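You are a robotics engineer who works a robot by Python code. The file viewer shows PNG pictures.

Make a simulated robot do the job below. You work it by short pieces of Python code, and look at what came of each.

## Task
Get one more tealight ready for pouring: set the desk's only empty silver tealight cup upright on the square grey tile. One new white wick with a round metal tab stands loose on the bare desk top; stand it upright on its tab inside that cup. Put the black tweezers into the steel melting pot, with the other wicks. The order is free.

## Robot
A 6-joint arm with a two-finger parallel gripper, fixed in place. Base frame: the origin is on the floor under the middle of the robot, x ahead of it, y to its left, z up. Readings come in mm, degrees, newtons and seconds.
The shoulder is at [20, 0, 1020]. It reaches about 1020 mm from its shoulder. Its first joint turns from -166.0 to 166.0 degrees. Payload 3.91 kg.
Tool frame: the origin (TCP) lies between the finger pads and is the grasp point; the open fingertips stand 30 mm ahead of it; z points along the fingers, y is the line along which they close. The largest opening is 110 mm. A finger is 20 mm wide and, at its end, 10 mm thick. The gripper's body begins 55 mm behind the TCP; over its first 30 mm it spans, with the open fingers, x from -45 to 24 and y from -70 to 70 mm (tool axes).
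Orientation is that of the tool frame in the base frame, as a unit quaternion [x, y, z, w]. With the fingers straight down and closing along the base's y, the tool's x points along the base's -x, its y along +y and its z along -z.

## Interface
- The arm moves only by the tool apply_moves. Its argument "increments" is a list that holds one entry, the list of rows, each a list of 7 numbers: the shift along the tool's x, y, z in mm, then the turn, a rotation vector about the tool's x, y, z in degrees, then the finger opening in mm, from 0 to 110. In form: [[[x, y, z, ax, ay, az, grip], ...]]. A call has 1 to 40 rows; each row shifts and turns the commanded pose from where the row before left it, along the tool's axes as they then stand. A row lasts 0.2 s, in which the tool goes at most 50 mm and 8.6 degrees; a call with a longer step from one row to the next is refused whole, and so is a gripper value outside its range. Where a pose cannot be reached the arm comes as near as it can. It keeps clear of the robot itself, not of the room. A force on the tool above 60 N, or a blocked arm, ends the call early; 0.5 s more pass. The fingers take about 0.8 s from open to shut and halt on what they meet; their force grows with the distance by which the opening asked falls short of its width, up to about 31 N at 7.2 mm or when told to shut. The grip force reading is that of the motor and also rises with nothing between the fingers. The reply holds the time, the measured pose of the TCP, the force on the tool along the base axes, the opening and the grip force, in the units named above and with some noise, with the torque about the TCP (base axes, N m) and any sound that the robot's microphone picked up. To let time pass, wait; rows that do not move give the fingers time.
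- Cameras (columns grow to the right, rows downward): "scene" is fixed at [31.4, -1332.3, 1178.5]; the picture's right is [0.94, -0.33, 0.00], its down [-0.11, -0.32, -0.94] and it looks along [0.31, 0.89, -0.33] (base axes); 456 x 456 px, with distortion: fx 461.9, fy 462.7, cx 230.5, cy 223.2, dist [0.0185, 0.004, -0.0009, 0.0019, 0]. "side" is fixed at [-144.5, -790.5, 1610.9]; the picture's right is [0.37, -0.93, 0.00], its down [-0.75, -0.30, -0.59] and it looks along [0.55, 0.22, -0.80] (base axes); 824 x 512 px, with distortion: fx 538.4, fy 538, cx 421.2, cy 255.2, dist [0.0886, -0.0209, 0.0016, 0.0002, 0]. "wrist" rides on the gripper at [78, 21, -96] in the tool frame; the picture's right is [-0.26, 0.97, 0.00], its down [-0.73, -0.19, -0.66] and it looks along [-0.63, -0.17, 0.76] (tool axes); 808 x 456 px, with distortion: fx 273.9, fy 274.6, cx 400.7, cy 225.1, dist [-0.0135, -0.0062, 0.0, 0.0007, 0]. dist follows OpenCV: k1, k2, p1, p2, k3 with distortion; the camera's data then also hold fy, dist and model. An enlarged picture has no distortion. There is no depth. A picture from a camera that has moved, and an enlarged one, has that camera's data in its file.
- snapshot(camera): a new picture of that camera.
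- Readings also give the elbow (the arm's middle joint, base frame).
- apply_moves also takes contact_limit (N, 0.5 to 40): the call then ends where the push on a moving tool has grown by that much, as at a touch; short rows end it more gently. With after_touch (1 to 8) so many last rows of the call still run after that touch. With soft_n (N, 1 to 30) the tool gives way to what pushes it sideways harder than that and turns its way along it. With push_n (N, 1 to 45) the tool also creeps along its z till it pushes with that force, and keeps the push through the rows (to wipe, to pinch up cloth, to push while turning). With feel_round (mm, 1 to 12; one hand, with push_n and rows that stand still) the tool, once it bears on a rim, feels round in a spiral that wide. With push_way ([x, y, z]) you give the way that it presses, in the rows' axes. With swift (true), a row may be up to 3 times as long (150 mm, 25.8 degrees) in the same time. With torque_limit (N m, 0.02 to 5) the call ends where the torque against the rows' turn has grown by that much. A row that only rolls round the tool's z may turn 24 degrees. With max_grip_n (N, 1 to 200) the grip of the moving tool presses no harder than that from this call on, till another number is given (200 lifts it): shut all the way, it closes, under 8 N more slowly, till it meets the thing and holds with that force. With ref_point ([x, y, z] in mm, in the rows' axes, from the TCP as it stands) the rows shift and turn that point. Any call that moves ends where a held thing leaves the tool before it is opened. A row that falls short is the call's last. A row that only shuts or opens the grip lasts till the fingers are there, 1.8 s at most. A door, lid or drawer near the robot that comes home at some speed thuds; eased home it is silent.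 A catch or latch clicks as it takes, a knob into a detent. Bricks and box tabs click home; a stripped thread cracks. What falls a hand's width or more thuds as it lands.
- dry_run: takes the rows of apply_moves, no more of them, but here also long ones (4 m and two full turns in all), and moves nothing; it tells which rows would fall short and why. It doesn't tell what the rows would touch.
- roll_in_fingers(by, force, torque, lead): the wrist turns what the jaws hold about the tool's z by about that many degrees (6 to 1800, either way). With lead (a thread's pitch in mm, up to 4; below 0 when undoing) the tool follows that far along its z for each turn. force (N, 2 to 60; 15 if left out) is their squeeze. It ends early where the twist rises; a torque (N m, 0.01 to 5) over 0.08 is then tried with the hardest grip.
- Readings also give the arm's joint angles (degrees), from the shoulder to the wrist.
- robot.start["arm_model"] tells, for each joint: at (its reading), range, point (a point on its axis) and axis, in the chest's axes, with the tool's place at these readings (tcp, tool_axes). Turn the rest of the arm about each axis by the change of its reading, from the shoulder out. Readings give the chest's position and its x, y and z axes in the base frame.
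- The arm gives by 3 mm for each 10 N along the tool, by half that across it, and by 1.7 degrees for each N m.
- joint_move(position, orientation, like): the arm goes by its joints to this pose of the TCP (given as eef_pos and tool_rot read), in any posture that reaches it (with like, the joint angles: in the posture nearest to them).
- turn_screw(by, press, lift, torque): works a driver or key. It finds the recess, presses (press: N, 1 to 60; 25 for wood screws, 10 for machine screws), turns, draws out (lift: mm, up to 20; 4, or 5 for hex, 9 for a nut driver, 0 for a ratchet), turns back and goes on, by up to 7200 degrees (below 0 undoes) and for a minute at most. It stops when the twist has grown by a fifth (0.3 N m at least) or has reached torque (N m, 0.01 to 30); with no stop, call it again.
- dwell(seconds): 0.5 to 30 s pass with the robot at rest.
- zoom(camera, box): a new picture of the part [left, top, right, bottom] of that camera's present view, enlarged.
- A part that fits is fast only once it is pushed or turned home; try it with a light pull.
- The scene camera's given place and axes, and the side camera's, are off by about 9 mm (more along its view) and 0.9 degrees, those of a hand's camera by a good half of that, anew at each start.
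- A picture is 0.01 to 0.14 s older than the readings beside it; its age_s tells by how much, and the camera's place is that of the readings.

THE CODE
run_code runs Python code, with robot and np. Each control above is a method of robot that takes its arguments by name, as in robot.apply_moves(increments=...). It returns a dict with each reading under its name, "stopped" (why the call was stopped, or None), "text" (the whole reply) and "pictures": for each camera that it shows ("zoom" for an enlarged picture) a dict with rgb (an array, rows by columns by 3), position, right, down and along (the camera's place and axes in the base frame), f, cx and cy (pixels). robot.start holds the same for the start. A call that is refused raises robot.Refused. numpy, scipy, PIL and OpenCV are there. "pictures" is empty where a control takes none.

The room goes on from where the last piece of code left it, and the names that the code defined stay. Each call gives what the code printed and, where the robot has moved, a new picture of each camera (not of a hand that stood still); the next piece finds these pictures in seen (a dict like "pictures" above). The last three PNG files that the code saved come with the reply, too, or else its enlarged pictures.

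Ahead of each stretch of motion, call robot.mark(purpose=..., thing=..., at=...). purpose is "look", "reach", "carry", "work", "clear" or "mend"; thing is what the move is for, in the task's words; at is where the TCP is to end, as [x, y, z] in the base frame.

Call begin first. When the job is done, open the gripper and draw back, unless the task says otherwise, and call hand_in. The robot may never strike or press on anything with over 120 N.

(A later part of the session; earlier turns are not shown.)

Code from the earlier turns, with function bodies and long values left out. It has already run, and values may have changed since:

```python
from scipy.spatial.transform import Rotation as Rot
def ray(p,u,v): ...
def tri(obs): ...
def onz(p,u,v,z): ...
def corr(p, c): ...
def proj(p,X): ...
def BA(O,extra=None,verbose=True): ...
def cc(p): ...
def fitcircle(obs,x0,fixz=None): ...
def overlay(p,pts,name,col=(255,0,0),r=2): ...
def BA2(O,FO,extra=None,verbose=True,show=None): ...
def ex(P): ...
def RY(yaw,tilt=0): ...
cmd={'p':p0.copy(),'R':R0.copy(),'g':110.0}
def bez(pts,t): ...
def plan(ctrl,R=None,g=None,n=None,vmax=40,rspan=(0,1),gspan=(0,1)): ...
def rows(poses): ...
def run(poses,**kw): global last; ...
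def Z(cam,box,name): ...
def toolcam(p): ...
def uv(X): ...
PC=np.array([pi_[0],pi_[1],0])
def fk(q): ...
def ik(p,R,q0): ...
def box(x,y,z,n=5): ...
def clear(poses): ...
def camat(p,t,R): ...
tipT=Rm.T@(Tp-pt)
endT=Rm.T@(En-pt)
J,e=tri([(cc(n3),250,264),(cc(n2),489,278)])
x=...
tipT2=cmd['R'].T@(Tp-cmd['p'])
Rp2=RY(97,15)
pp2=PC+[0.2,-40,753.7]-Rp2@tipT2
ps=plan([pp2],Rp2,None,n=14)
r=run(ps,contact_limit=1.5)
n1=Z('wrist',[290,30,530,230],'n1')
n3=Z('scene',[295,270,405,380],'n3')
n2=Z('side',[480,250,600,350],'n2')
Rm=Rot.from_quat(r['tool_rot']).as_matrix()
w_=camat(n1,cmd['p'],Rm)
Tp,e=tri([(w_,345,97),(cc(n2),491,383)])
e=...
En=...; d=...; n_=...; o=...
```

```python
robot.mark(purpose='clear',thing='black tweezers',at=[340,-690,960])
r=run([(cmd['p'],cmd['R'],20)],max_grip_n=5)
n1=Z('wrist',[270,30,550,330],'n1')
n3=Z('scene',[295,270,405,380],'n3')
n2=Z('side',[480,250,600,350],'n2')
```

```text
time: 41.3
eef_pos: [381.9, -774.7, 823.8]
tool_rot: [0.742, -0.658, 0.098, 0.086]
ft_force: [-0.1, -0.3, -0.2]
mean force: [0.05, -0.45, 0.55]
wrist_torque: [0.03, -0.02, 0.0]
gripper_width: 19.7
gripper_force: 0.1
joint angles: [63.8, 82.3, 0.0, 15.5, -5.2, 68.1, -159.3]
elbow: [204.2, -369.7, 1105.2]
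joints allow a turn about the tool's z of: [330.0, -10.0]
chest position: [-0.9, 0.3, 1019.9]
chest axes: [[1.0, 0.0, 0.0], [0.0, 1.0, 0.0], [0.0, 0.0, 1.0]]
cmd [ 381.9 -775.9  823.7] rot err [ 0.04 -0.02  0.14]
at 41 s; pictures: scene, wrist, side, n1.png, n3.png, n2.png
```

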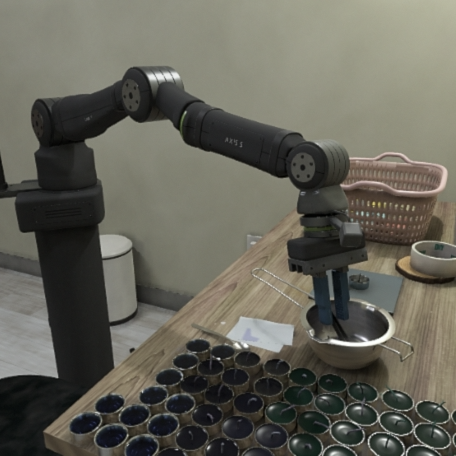

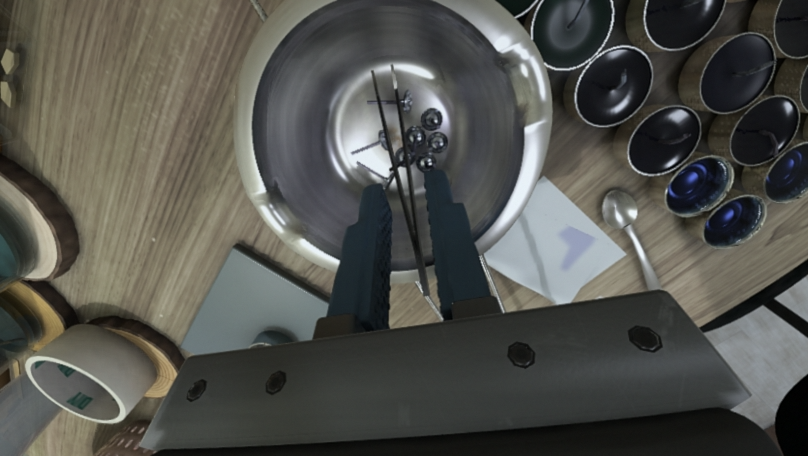

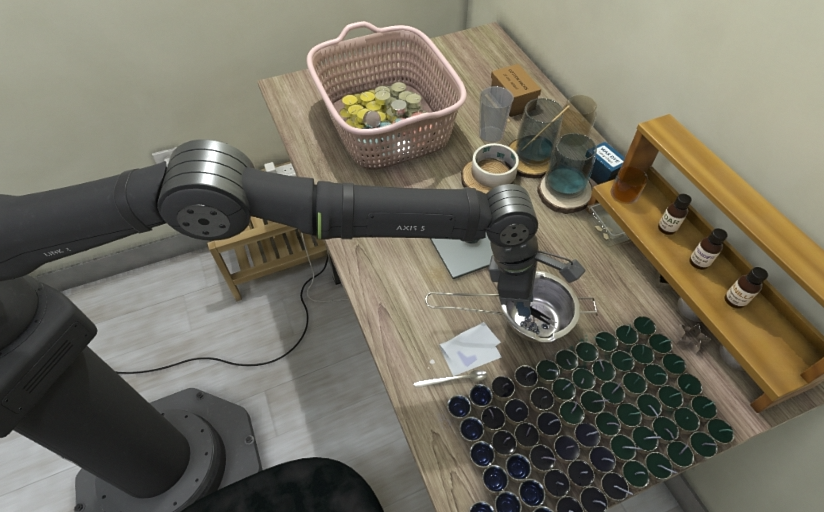

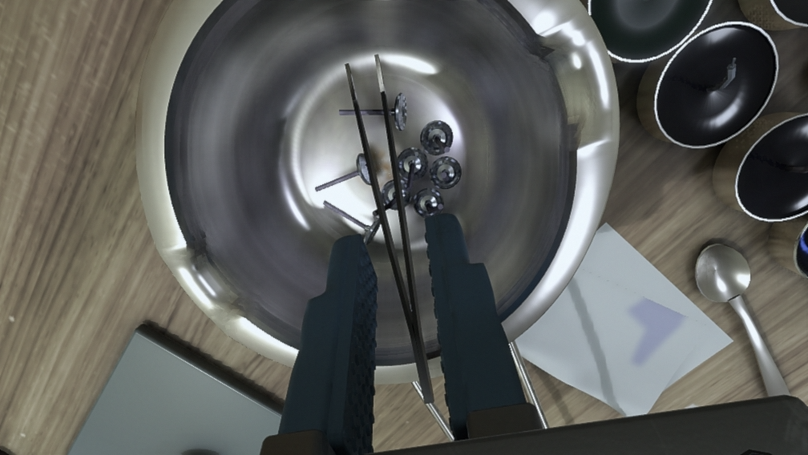

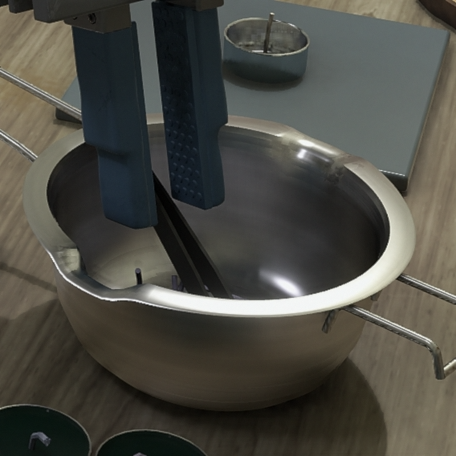

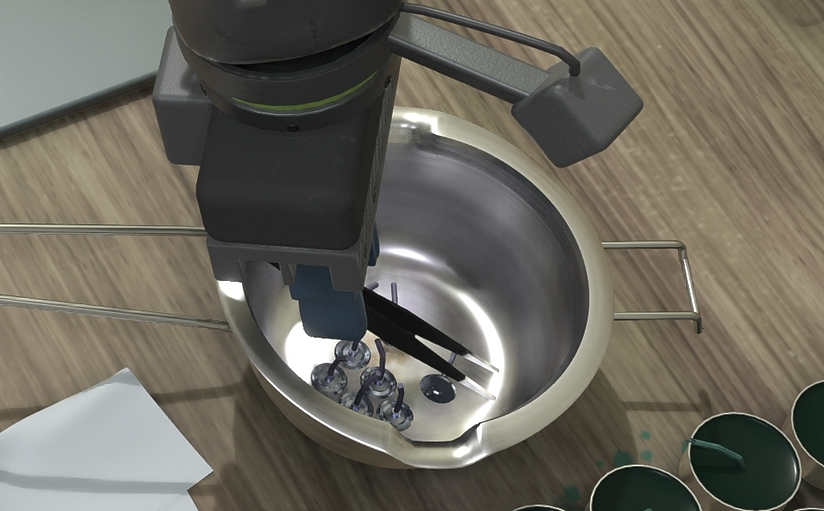

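```python
zt=cmd['R'][:,2]
end=cmd['p']-zt*165+[-4,30,0]
robot.mark(purpose='clear',thing='black tweezers',at=[float(x) for x in end.round(1)])
r=run(plan([cmd['p']-zt*110,end],None,110,n=8,gspan=(0.35,0.8)),max_grip_n=200)
n3=Z('scene',[295,262,405,372],'n3')
n2=Z('side',[440,205,610,350],'n2')
n1=Z('wrist',[260,20,520,320],'n1')
```

```text
time: 43.4
eef_pos: [373.0, -703.5, 983.2]
tool_rot: [0.742, -0.658, 0.098, 0.085]
ft_force: [0.0, 0.5, 0.2]
wrist_torque: [0.01, 0.0, 0.0]
gripper_width: 109.9
gripper_force: 0.1
joint angles: [62.1, 59.0, 0.0, 38.5, -5.5, 68.6, -157.5]
elbow: [177.9, -306.0, 1259.1]
joints allow a turn about the tool's z of: [330.0, -10.0]
chest position: [-0.9, 0.4, 1019.9]
chest axes: [[1.0, 0.0, 0.0], [0.0, 1.0, 0.0], [0.0, 0.0, 1.0]]
cmd [ 372.7 -703.5  983.1] rot err [ 0.13 -0.1   0.15]
at 43 s; pictures: scene, wrist, side, n3.png, n2.png, n1.png
```

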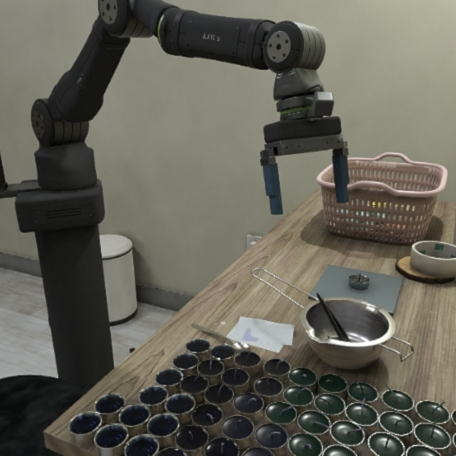

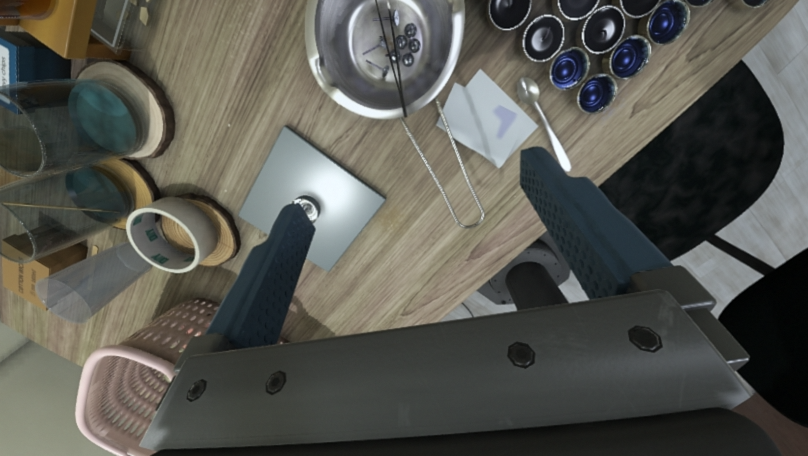

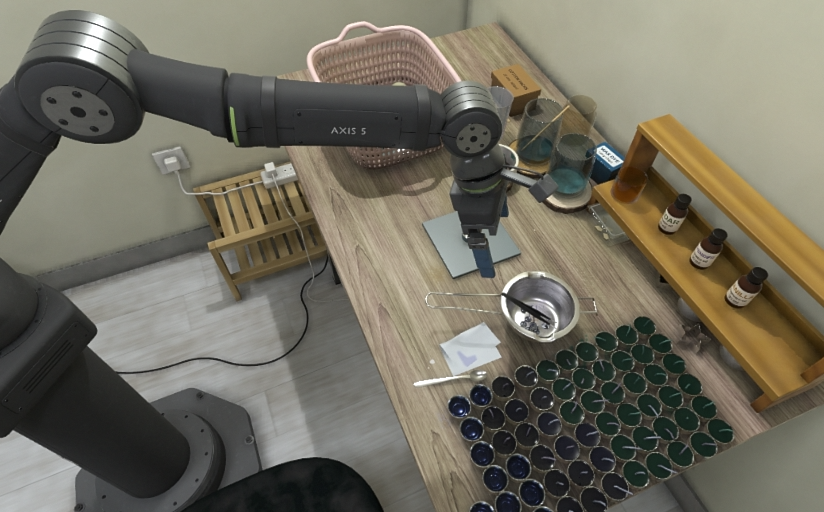

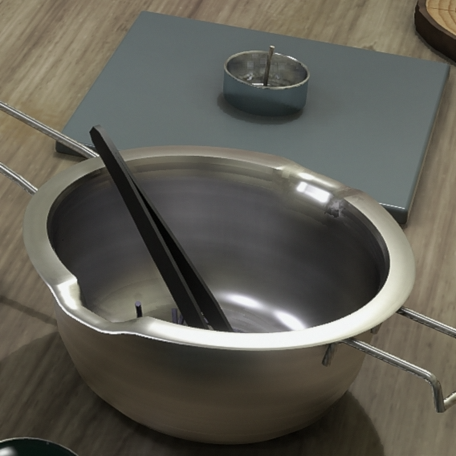

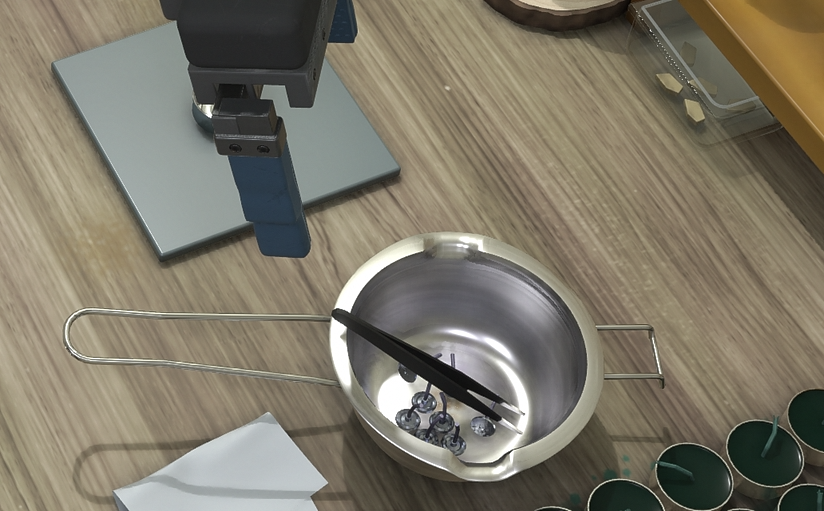

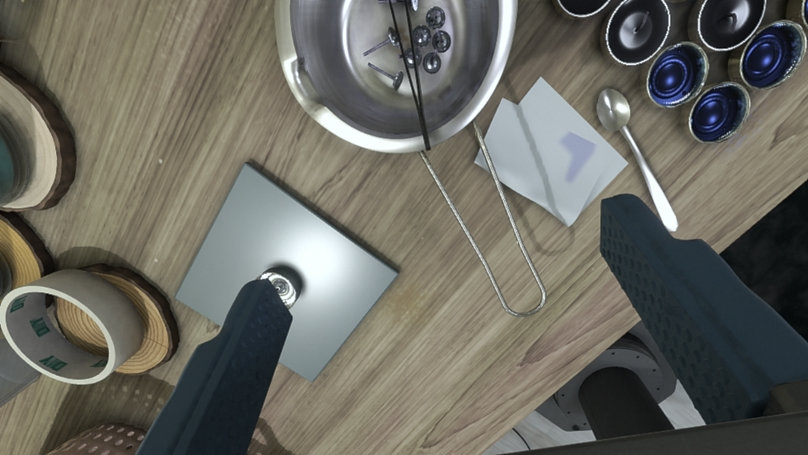

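Request:
hand_in()

```text
Handed in.
```

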